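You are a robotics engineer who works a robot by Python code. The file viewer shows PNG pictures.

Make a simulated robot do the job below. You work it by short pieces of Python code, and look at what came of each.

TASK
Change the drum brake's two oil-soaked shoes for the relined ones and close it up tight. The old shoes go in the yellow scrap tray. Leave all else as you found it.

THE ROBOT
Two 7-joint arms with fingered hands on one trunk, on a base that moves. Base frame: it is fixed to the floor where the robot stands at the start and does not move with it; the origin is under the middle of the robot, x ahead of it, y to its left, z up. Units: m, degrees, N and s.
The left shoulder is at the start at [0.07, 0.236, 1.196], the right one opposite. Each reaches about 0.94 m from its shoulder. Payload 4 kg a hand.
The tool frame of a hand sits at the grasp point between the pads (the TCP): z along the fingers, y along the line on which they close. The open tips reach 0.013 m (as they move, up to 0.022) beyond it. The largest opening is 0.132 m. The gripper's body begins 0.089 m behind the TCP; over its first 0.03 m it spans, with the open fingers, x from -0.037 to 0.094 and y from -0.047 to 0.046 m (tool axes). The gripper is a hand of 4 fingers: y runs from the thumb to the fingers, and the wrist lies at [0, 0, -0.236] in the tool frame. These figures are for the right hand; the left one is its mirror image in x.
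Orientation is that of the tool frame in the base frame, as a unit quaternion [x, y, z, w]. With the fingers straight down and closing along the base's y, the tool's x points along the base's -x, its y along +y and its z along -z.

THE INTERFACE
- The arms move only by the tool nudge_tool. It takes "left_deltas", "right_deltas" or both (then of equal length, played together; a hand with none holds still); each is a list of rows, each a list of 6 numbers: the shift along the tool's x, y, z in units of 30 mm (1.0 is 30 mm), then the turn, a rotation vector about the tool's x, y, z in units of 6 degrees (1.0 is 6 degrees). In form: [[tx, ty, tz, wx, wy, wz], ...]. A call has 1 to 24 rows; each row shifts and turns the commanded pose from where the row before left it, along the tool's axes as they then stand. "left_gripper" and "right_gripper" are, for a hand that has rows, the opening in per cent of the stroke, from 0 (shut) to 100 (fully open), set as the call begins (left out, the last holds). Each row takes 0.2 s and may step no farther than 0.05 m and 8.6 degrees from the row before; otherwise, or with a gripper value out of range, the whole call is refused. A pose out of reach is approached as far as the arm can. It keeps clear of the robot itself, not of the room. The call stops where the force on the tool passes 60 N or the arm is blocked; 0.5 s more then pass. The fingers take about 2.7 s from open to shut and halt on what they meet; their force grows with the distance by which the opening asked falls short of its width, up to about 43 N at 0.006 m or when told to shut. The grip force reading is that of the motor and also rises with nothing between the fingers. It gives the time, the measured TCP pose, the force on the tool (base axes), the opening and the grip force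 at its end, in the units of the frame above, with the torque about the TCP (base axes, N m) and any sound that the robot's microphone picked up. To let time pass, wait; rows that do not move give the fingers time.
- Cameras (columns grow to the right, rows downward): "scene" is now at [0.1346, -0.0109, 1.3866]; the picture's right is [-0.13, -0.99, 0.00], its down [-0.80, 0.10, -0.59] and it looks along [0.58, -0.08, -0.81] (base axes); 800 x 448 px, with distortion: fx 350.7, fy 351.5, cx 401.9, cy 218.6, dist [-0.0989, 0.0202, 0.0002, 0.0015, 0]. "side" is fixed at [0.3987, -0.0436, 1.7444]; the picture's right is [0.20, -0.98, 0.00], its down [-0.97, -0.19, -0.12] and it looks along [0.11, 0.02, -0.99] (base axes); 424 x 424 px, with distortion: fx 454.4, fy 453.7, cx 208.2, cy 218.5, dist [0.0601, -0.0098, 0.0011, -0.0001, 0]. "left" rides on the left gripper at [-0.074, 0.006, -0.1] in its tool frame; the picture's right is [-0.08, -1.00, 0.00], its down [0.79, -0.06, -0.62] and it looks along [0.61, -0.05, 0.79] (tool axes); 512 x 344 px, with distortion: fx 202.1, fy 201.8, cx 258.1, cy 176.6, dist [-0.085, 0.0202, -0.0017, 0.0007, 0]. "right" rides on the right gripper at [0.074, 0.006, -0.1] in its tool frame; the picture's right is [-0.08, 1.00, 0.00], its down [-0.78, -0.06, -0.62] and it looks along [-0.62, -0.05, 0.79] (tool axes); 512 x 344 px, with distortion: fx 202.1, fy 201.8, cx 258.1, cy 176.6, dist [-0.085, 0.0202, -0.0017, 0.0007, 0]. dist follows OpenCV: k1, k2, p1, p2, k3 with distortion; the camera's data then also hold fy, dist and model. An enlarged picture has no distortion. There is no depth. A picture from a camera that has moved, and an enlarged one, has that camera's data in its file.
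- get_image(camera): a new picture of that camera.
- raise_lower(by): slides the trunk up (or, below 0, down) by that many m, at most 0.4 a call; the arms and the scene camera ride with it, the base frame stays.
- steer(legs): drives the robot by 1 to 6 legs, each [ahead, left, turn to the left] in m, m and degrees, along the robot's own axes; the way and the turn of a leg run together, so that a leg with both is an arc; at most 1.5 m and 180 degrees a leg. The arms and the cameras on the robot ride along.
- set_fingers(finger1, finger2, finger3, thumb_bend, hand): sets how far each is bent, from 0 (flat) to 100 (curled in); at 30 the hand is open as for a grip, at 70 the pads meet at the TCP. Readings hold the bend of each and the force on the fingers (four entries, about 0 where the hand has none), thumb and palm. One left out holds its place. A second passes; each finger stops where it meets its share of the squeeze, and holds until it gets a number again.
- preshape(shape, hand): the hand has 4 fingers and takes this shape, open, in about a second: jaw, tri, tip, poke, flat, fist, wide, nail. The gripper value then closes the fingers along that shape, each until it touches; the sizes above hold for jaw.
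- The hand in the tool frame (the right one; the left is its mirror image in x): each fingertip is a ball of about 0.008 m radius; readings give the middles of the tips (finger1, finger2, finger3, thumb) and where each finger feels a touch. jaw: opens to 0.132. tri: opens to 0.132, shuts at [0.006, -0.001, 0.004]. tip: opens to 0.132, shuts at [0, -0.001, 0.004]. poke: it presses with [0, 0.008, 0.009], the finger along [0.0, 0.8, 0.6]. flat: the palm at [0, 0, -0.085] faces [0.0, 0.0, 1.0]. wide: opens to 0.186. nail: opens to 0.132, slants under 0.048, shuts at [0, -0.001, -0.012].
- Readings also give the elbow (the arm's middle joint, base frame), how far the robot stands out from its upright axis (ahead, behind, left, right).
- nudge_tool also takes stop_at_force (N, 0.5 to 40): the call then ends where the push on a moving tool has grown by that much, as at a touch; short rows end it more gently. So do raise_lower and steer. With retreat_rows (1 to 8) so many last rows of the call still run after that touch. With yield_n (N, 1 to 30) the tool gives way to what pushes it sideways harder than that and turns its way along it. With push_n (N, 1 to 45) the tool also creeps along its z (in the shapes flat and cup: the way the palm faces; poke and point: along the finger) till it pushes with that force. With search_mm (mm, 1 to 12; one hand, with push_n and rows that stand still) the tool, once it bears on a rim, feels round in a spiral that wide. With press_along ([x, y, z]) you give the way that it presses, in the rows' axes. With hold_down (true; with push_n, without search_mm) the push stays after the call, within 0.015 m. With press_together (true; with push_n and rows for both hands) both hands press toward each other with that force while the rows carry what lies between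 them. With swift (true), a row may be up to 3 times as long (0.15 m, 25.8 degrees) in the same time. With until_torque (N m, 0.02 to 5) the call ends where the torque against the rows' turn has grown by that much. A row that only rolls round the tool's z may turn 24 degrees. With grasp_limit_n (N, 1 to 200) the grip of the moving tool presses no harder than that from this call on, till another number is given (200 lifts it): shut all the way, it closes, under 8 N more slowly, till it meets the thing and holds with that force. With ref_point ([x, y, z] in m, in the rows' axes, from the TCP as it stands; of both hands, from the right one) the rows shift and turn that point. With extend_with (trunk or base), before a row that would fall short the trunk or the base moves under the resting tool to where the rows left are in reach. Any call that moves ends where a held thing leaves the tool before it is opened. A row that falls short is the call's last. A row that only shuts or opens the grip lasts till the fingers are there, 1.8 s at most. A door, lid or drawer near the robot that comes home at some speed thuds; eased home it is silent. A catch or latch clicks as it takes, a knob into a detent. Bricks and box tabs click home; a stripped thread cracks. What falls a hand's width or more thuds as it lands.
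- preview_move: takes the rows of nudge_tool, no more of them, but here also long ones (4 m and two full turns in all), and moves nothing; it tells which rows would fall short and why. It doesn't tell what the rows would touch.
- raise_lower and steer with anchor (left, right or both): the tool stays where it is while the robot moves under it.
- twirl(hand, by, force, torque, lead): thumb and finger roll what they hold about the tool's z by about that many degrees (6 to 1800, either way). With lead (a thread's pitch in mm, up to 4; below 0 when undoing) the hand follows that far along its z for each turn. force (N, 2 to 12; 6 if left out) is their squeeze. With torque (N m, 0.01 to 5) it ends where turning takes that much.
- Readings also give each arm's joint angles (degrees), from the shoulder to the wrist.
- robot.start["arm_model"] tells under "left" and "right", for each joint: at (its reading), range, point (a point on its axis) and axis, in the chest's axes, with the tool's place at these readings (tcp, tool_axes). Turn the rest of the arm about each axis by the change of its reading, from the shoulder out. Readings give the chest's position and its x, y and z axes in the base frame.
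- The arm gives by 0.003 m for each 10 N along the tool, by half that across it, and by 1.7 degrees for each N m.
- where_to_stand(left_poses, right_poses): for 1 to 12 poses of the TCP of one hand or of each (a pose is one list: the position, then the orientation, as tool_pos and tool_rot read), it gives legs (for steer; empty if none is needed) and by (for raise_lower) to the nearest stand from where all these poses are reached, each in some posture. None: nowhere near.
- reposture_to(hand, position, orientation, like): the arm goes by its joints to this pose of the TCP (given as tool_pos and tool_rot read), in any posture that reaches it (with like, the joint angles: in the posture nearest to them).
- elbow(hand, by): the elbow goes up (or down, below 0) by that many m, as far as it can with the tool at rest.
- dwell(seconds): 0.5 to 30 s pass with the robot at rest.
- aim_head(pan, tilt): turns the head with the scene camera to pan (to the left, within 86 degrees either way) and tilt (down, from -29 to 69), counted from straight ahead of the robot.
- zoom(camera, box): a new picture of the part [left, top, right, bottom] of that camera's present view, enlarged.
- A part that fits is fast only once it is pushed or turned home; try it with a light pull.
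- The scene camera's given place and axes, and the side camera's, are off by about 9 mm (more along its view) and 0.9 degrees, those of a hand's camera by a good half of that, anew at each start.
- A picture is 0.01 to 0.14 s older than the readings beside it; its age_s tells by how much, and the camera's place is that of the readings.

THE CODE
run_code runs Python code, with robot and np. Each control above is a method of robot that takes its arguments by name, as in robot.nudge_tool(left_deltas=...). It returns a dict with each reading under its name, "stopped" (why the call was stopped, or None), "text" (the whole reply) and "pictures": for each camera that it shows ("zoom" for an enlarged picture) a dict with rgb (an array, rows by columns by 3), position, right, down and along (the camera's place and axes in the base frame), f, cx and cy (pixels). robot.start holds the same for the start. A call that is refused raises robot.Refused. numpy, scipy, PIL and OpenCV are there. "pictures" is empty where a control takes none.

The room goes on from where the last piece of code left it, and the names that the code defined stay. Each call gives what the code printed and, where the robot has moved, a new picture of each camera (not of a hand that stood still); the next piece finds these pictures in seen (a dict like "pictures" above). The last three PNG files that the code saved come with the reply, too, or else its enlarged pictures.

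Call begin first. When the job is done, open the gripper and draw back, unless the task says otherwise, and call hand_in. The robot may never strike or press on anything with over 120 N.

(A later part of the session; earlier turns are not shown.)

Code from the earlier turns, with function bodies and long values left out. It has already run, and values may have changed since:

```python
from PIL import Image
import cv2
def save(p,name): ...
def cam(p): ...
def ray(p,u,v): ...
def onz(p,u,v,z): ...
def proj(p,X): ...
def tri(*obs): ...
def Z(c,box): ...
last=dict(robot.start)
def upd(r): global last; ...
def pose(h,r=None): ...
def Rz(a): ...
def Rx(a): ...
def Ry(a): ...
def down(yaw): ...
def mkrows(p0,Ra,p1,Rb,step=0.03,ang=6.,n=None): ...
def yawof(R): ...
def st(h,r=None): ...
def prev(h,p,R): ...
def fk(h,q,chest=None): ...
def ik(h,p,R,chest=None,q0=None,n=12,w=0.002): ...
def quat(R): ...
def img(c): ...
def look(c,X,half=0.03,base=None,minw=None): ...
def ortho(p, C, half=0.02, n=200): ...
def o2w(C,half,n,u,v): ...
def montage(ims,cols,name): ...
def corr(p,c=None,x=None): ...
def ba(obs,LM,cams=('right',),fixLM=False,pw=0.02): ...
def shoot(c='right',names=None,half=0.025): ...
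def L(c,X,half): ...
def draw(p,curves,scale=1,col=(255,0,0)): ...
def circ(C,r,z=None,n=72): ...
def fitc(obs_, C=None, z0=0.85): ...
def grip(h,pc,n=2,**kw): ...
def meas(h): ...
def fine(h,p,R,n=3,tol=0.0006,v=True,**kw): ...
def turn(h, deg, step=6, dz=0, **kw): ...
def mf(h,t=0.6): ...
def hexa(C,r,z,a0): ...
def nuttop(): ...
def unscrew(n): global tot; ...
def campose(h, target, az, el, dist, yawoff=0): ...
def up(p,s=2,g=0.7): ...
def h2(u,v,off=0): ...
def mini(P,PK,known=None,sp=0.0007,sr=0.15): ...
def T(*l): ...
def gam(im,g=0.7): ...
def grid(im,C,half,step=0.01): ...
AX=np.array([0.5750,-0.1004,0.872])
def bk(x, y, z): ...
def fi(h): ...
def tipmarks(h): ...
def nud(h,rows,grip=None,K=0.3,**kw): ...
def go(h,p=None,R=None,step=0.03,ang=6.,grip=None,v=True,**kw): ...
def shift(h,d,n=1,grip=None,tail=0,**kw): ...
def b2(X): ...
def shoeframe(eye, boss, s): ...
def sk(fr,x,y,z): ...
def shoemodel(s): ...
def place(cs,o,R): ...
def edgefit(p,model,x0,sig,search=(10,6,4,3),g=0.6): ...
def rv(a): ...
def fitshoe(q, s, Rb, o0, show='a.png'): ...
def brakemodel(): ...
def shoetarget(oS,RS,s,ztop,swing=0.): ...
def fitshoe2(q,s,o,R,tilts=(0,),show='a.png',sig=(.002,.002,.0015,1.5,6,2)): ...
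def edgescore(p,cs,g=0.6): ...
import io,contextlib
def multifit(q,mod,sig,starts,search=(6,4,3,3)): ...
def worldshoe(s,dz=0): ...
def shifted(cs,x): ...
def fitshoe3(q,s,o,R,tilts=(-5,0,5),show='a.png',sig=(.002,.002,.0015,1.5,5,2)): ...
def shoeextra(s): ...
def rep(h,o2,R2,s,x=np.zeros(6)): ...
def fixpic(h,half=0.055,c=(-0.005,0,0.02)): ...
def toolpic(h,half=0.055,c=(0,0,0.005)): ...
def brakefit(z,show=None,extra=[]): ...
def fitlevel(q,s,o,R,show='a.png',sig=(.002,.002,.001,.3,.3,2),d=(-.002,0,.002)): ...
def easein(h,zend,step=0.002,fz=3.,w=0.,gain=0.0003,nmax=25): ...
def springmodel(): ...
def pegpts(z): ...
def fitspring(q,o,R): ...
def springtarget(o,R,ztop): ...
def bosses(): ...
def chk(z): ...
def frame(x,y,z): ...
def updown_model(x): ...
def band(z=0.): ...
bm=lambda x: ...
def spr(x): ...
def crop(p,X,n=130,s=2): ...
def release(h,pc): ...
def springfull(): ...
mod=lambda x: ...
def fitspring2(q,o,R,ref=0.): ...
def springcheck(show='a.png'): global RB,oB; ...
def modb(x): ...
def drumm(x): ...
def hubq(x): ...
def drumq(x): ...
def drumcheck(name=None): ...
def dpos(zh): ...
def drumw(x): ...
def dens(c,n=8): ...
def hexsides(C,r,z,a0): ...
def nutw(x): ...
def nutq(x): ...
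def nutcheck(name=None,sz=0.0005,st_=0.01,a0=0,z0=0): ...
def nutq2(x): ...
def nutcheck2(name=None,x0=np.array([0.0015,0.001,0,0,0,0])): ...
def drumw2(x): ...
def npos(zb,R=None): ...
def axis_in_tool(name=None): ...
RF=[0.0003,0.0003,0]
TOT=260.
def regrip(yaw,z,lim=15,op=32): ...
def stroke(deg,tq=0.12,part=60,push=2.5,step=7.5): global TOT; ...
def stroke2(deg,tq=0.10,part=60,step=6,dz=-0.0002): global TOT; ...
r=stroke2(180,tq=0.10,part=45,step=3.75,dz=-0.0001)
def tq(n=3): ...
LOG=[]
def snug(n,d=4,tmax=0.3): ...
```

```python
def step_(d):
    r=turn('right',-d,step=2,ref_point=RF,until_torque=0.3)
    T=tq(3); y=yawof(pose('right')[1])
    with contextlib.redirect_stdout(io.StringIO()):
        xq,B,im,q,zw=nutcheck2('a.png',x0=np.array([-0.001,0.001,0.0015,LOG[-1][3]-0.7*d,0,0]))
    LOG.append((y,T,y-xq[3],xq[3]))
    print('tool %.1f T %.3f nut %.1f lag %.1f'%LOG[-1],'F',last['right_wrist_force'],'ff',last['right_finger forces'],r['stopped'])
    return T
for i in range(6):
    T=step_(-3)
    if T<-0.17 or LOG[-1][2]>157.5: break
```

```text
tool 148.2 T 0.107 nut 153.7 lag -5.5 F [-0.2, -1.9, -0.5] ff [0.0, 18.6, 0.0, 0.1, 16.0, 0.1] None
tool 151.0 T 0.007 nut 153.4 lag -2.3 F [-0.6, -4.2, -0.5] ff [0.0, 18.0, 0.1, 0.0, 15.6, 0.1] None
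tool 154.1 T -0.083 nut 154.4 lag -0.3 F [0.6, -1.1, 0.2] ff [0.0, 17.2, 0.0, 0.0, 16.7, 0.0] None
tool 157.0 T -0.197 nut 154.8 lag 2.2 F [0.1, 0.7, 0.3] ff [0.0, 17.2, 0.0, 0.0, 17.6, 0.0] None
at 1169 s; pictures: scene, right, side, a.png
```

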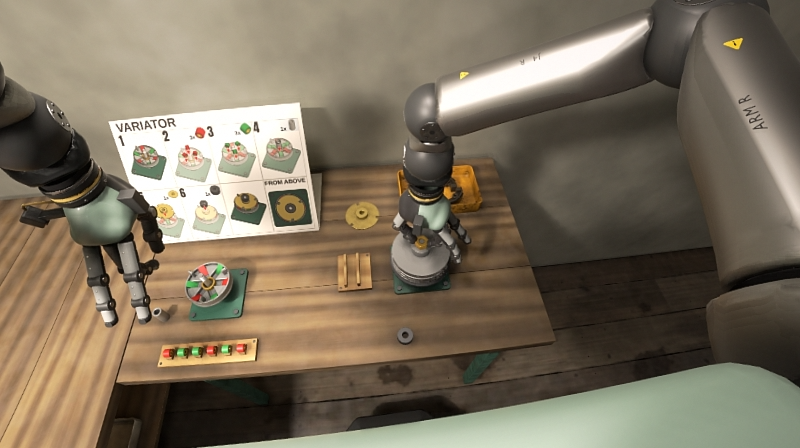

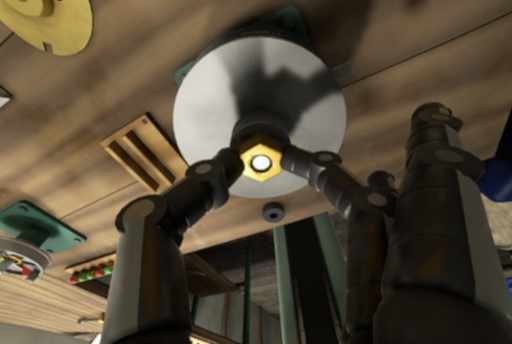

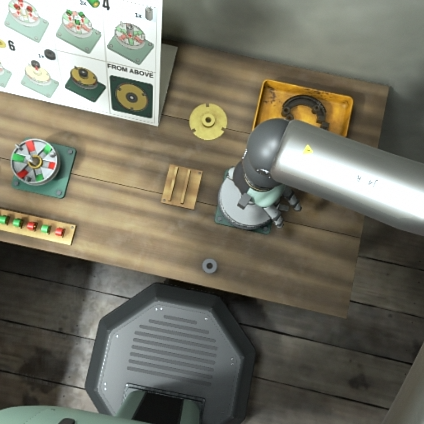

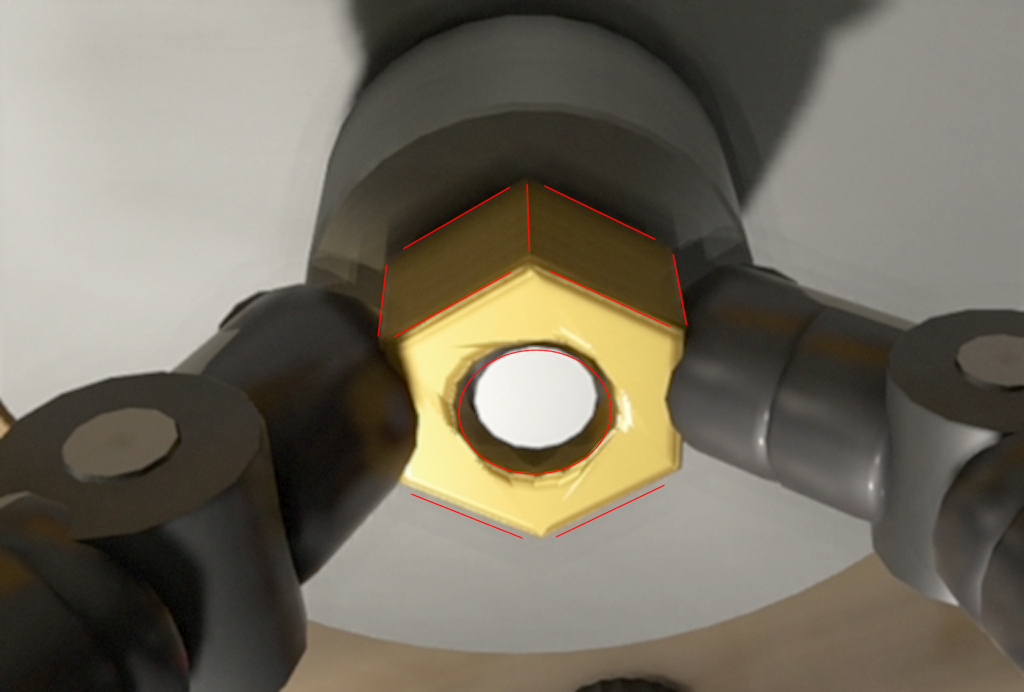

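```python
for i in range(8):
    T=step_(3.5)
    if T>0.27 or abs(LOG[-1][3])>13: break
# unwind the fingers' twist, then release
turn('right',max(0,-LOG[-1][3]-2.5),step=2,ref_point=RF); print(tq(2))
release('right',40); st('right'); fi('right')
shift('right',[0,0,0.03],n=5,stop_at_force=4); st('right')
```

```text
tool 153.5 T -0.010 nut 154.8 lag -1.2 F [-0.2, -1.9, -0.7] ff [0.0, 17.8, 0.0, 0.0, 15.6, 0.0] None
tool 150.6 T 0.090 nut 153.5 lag -3.0 F [0.5, 0.8, 0.0] ff [0.0, 17.3, 0.0, 0.0, 17.5, 0.0] None
tool 147.1 T 0.190 nut 153.7 lag -6.6 F [0.3, -2.7, 0.5] ff [0.0, 19.2, 0.0, 0.0, 17.0, 0.0] None
tool 143.7 T 0.260 nut 151.5 lag -7.8 F [0.7, -0.4, 0.0] ff [0.0, 19.0, 0.0, 0.0, 19.1, 0.0] None
tool 140.2 T 0.293 nut 149.3 lag -9.0 F [0.0, -3.7, -0.9] ff [0.0, 20.0, 0.0, 0.0, 18.0, 0.1] None
0.005
released 0.0532 [0.1, 0.1, 0.1, 0.1, 0.1, 0.1]
right p [ 0.5761 -0.1003  0.8744] yaw 146.0 z [-0.0031 -0.0032 -1.    ] F [0.3, 0.3, 0.7] M [0.02, -0.01, -0.01] gap 0.0532 gf 0.1 stop None
  tips [[-0.0005, 0.0341, 0.0055], [-0.0004, -0.0359, 0.0038]] ff [0.1, 0.1, 0.1, 0.1, 0.1, 0.1] touch [[0.0005, 0.0123, 0.0059], [0.0001, -0.0114, 0.0028]]
right p [ 0.5758 -0.0995  0.9041] yaw 146.0 z [-0.0031 -0.0032 -1.    ] F [0.0, -0.2, 0.1] M [0.02, -0.01, -0.01] gap 0.0532 gf 0.1 stop None
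at 1189 s; pictures: scene, right, side, a.png
```

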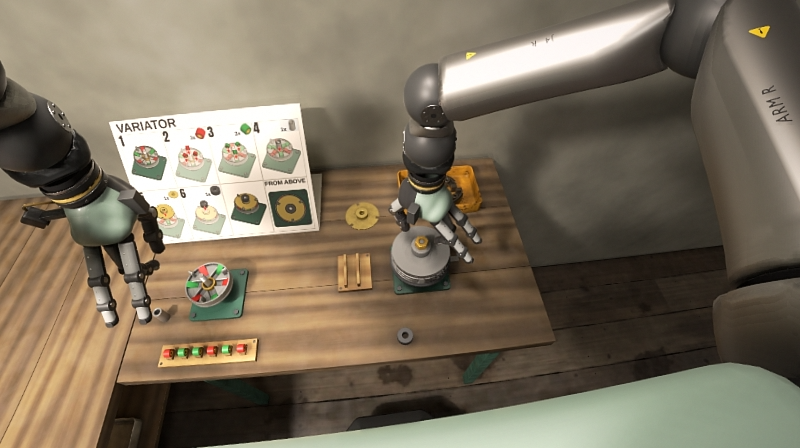

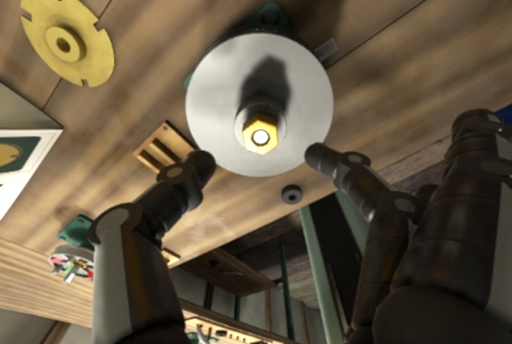

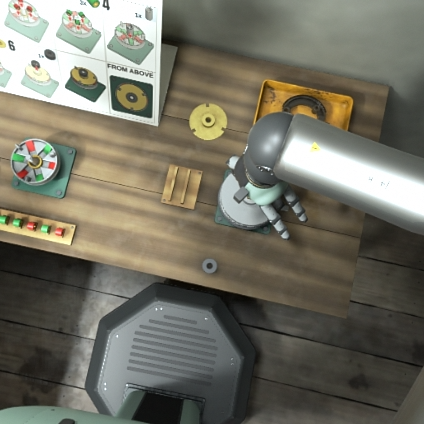

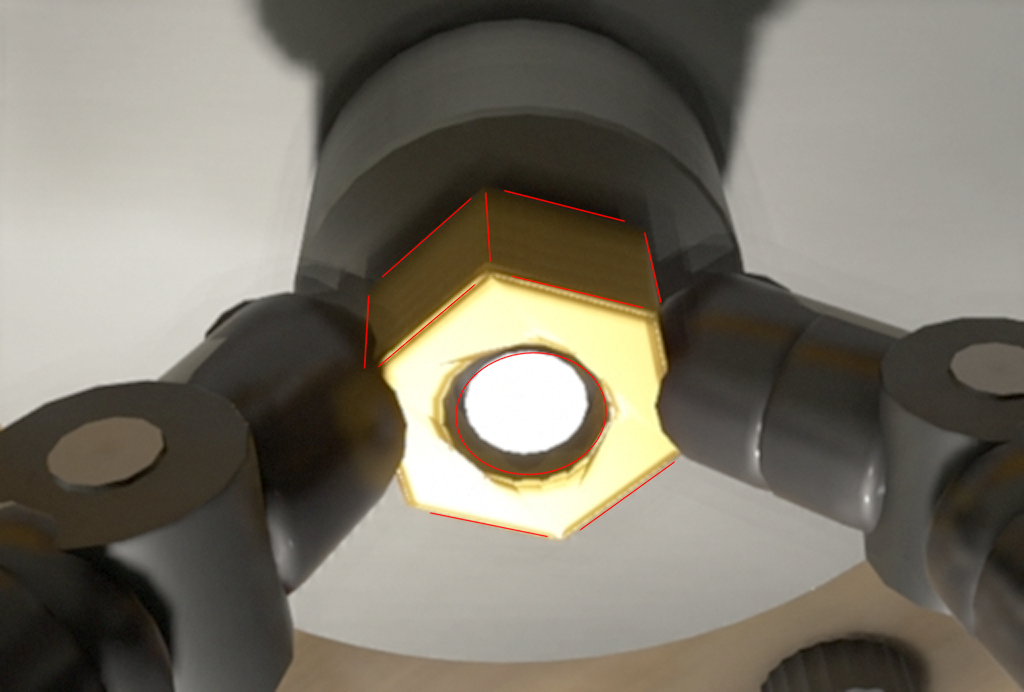

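```python
go('right',[AX[0],AX[1],0.95],down(90),step=0.02)
grip('right',100,3)
go('right',[AX[0],AX[1]-0.13,0.95],Rx(28)@down(90),step=0.02)
go('right',[AX[0],AX[1]-0.13,0.89],Rx(28)@down(90),step=0.01,stop_at_force=5)
b1=L('right',[AX[0],AX[1],0.835],0.07); b2=L('right',[AX[0],AX[1],0.863],0.028)
montage([gam(cv2.resize(v['rgb'][::-1,::-1],None,fx=1.5,fy=1.5,interpolation=cv2.INTER_CUBIC),0.75) for v in (b1,b2)],2,'a.png')
```

```text
right p [ 0.5758 -0.1002  0.9498] yaw 89.9 z [-0.0014 -0.0014 -1.    ] F [-0.4, -0.7, 0.1] M [-0.01, -0.01, -0.01] gap 0.0532 gf 0.2 stop None
right p [ 0.5758 -0.2321  0.9502] yaw 90.2 z [ 0.0034  0.4706 -0.8823] F [-0.9, 0.1, -0.1] M [0.0, -0.01, 0.01] gap 0.132 gf 0.1 stop None
right p [ 0.5745 -0.2315  0.8902] yaw 90.0 z [ 0.0027  0.4694 -0.883 ] F [0.6, -0.9, 0.2] M [-0.01, 0.0, -0.01] gap 0.132 gf 0.1 stop None
at 1198 s; pictures: scene, right, side, a.png
```

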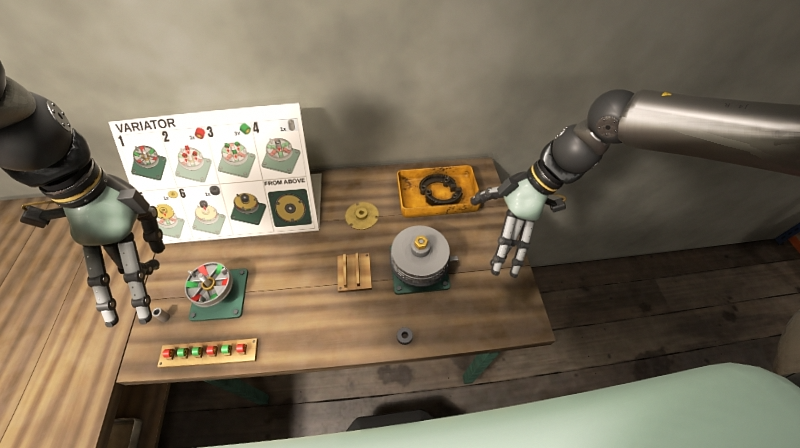

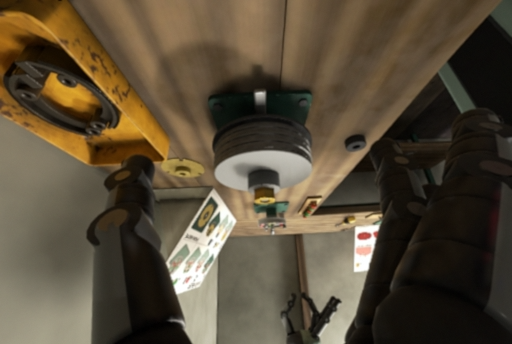

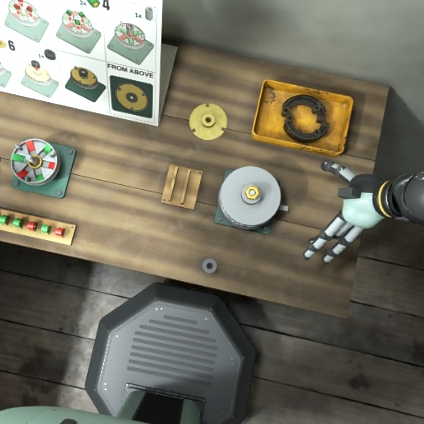

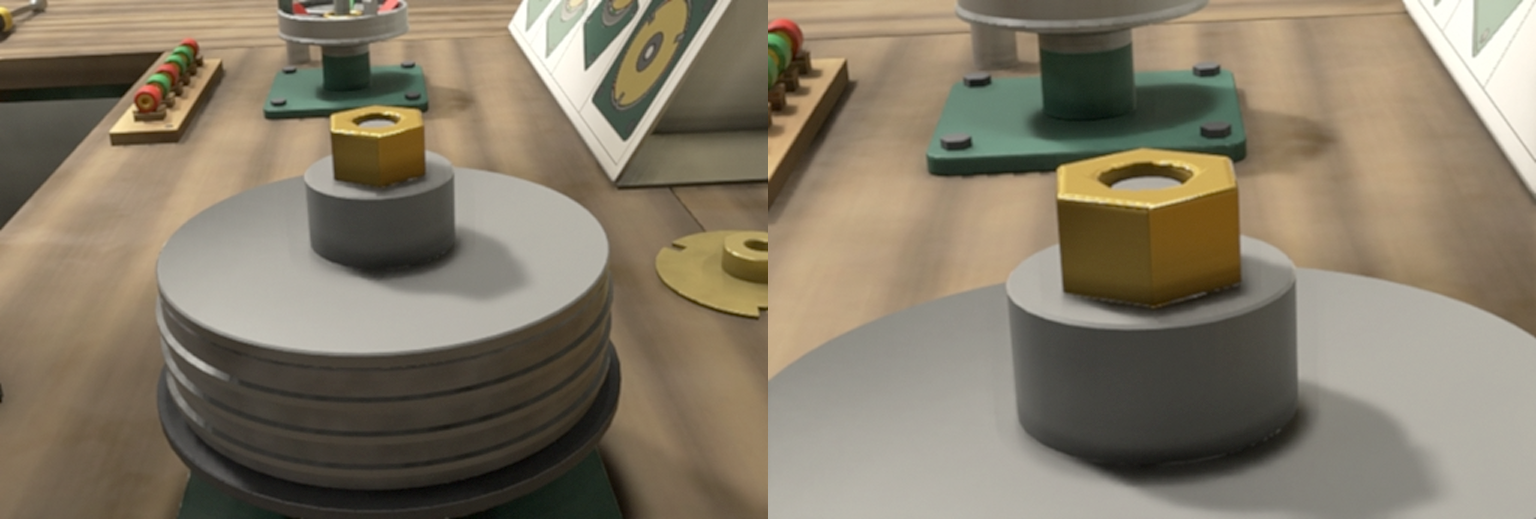

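```python
go('right',[AX[0],AX[1]-0.13,0.98],Rx(28)@down(90),step=0.02)
print(prev('right',[0.48,-0.36,1.05],down(60)))
go('right',[0.48,-0.36,1.05],down(60),step=0.025)
grip('left',100,4); st('left')
meas('right')
s1=robot.get_image(camera='side')['pictures']['side']['rgb']; s00=robot.start['pictures']['side']['rgb']
zt=L('side',[0.78,-0.18,0.77],0.12)
montage([cv2.resize(s00,None,fx=1.8,fy=1.8,interpolation=cv2.INTER_CUBIC),cv2.resize(s1,None,fx=1.8,fy=1.8,interpolation=cv2.INTER_CUBIC)],2,'a.png')
Image.fromarray(gam(cv2.resize(zt['rgb'],None,fx=1.5,fy=1.5,interpolation=cv2.INTER_CUBIC))).save('b.png')
```

```text
right p [ 0.5741 -0.2309  0.9801] yaw 90.0 z [ 0.0027  0.4694 -0.883 ] F [-0.8, 0.1, 0.1] M [0.02, 0.02, 0.01] gap 0.132 gf 0.0 stop None
every row is in reach
right fingertips at the last pose, as now bent (base frame): [[0.38, -0.328, 1.062], [0.416, -0.323, 1.045], [0.403, -0.288, 1.062], [0.546, -0.398, 1.046]]
right p [ 0.4786 -0.3624  1.0507] yaw 60.0 z [ 0.0027 -0.0007 -1.    ] F [0.2, -0.8, 0.0] M [0.01, 0.0, -0.02] gap 0.132 gf 0.0 stop None
left p [0.4997 0.3205 1.0429] yaw 89.7 z [-0.0028  0.     -1.    ] F [-0.4, -0.4, 0.0] M [-0.01, 0.02, 0.0] gap 0.131 gf 0.0 stop None
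at 1206 s; pictures: scene, right, left, side, a.png, b.png
```

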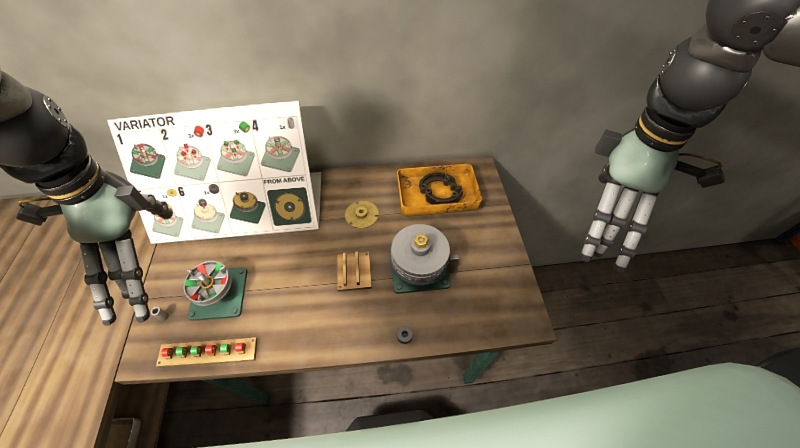

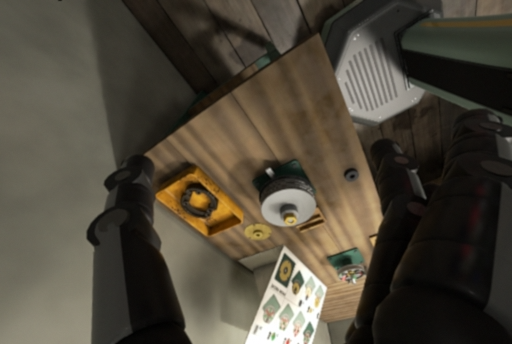

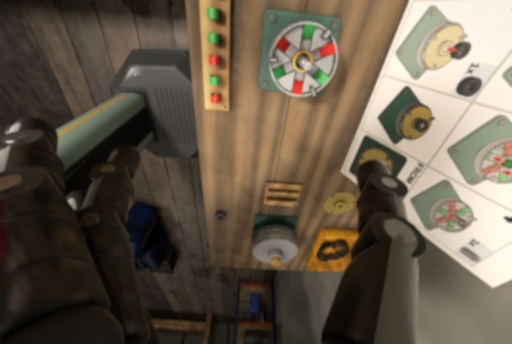

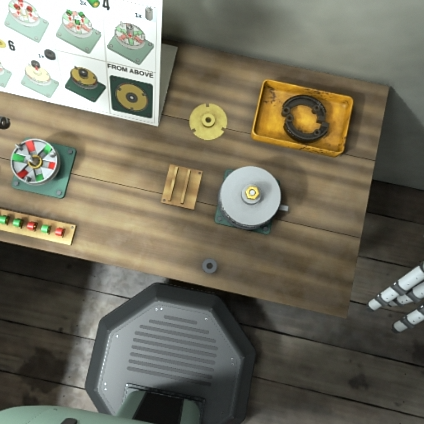

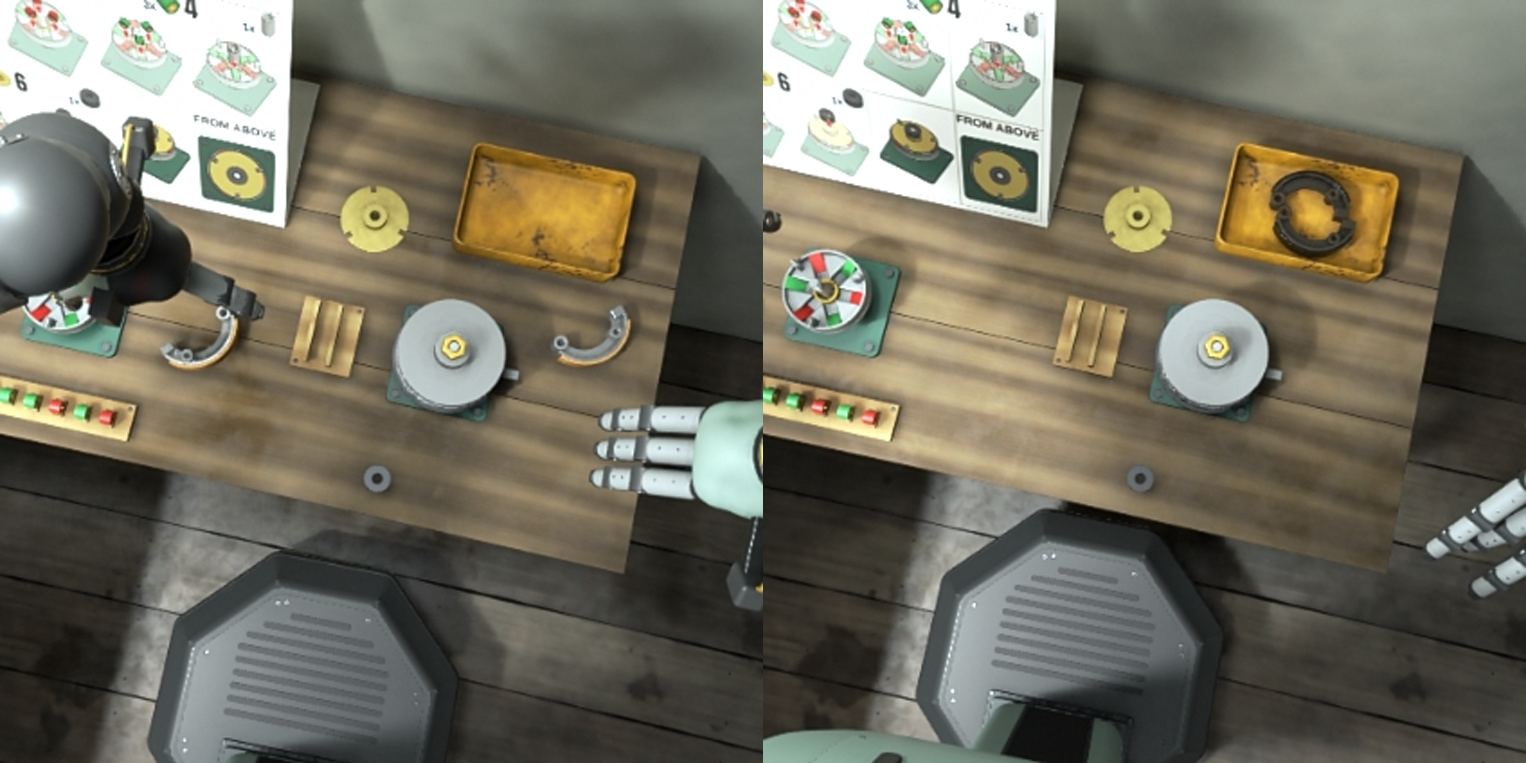

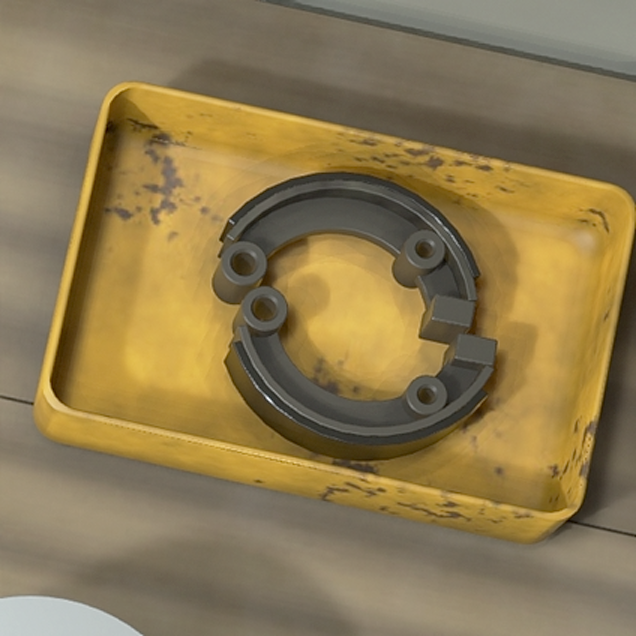

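Request:
hand_in()

```text
Handed in.
```

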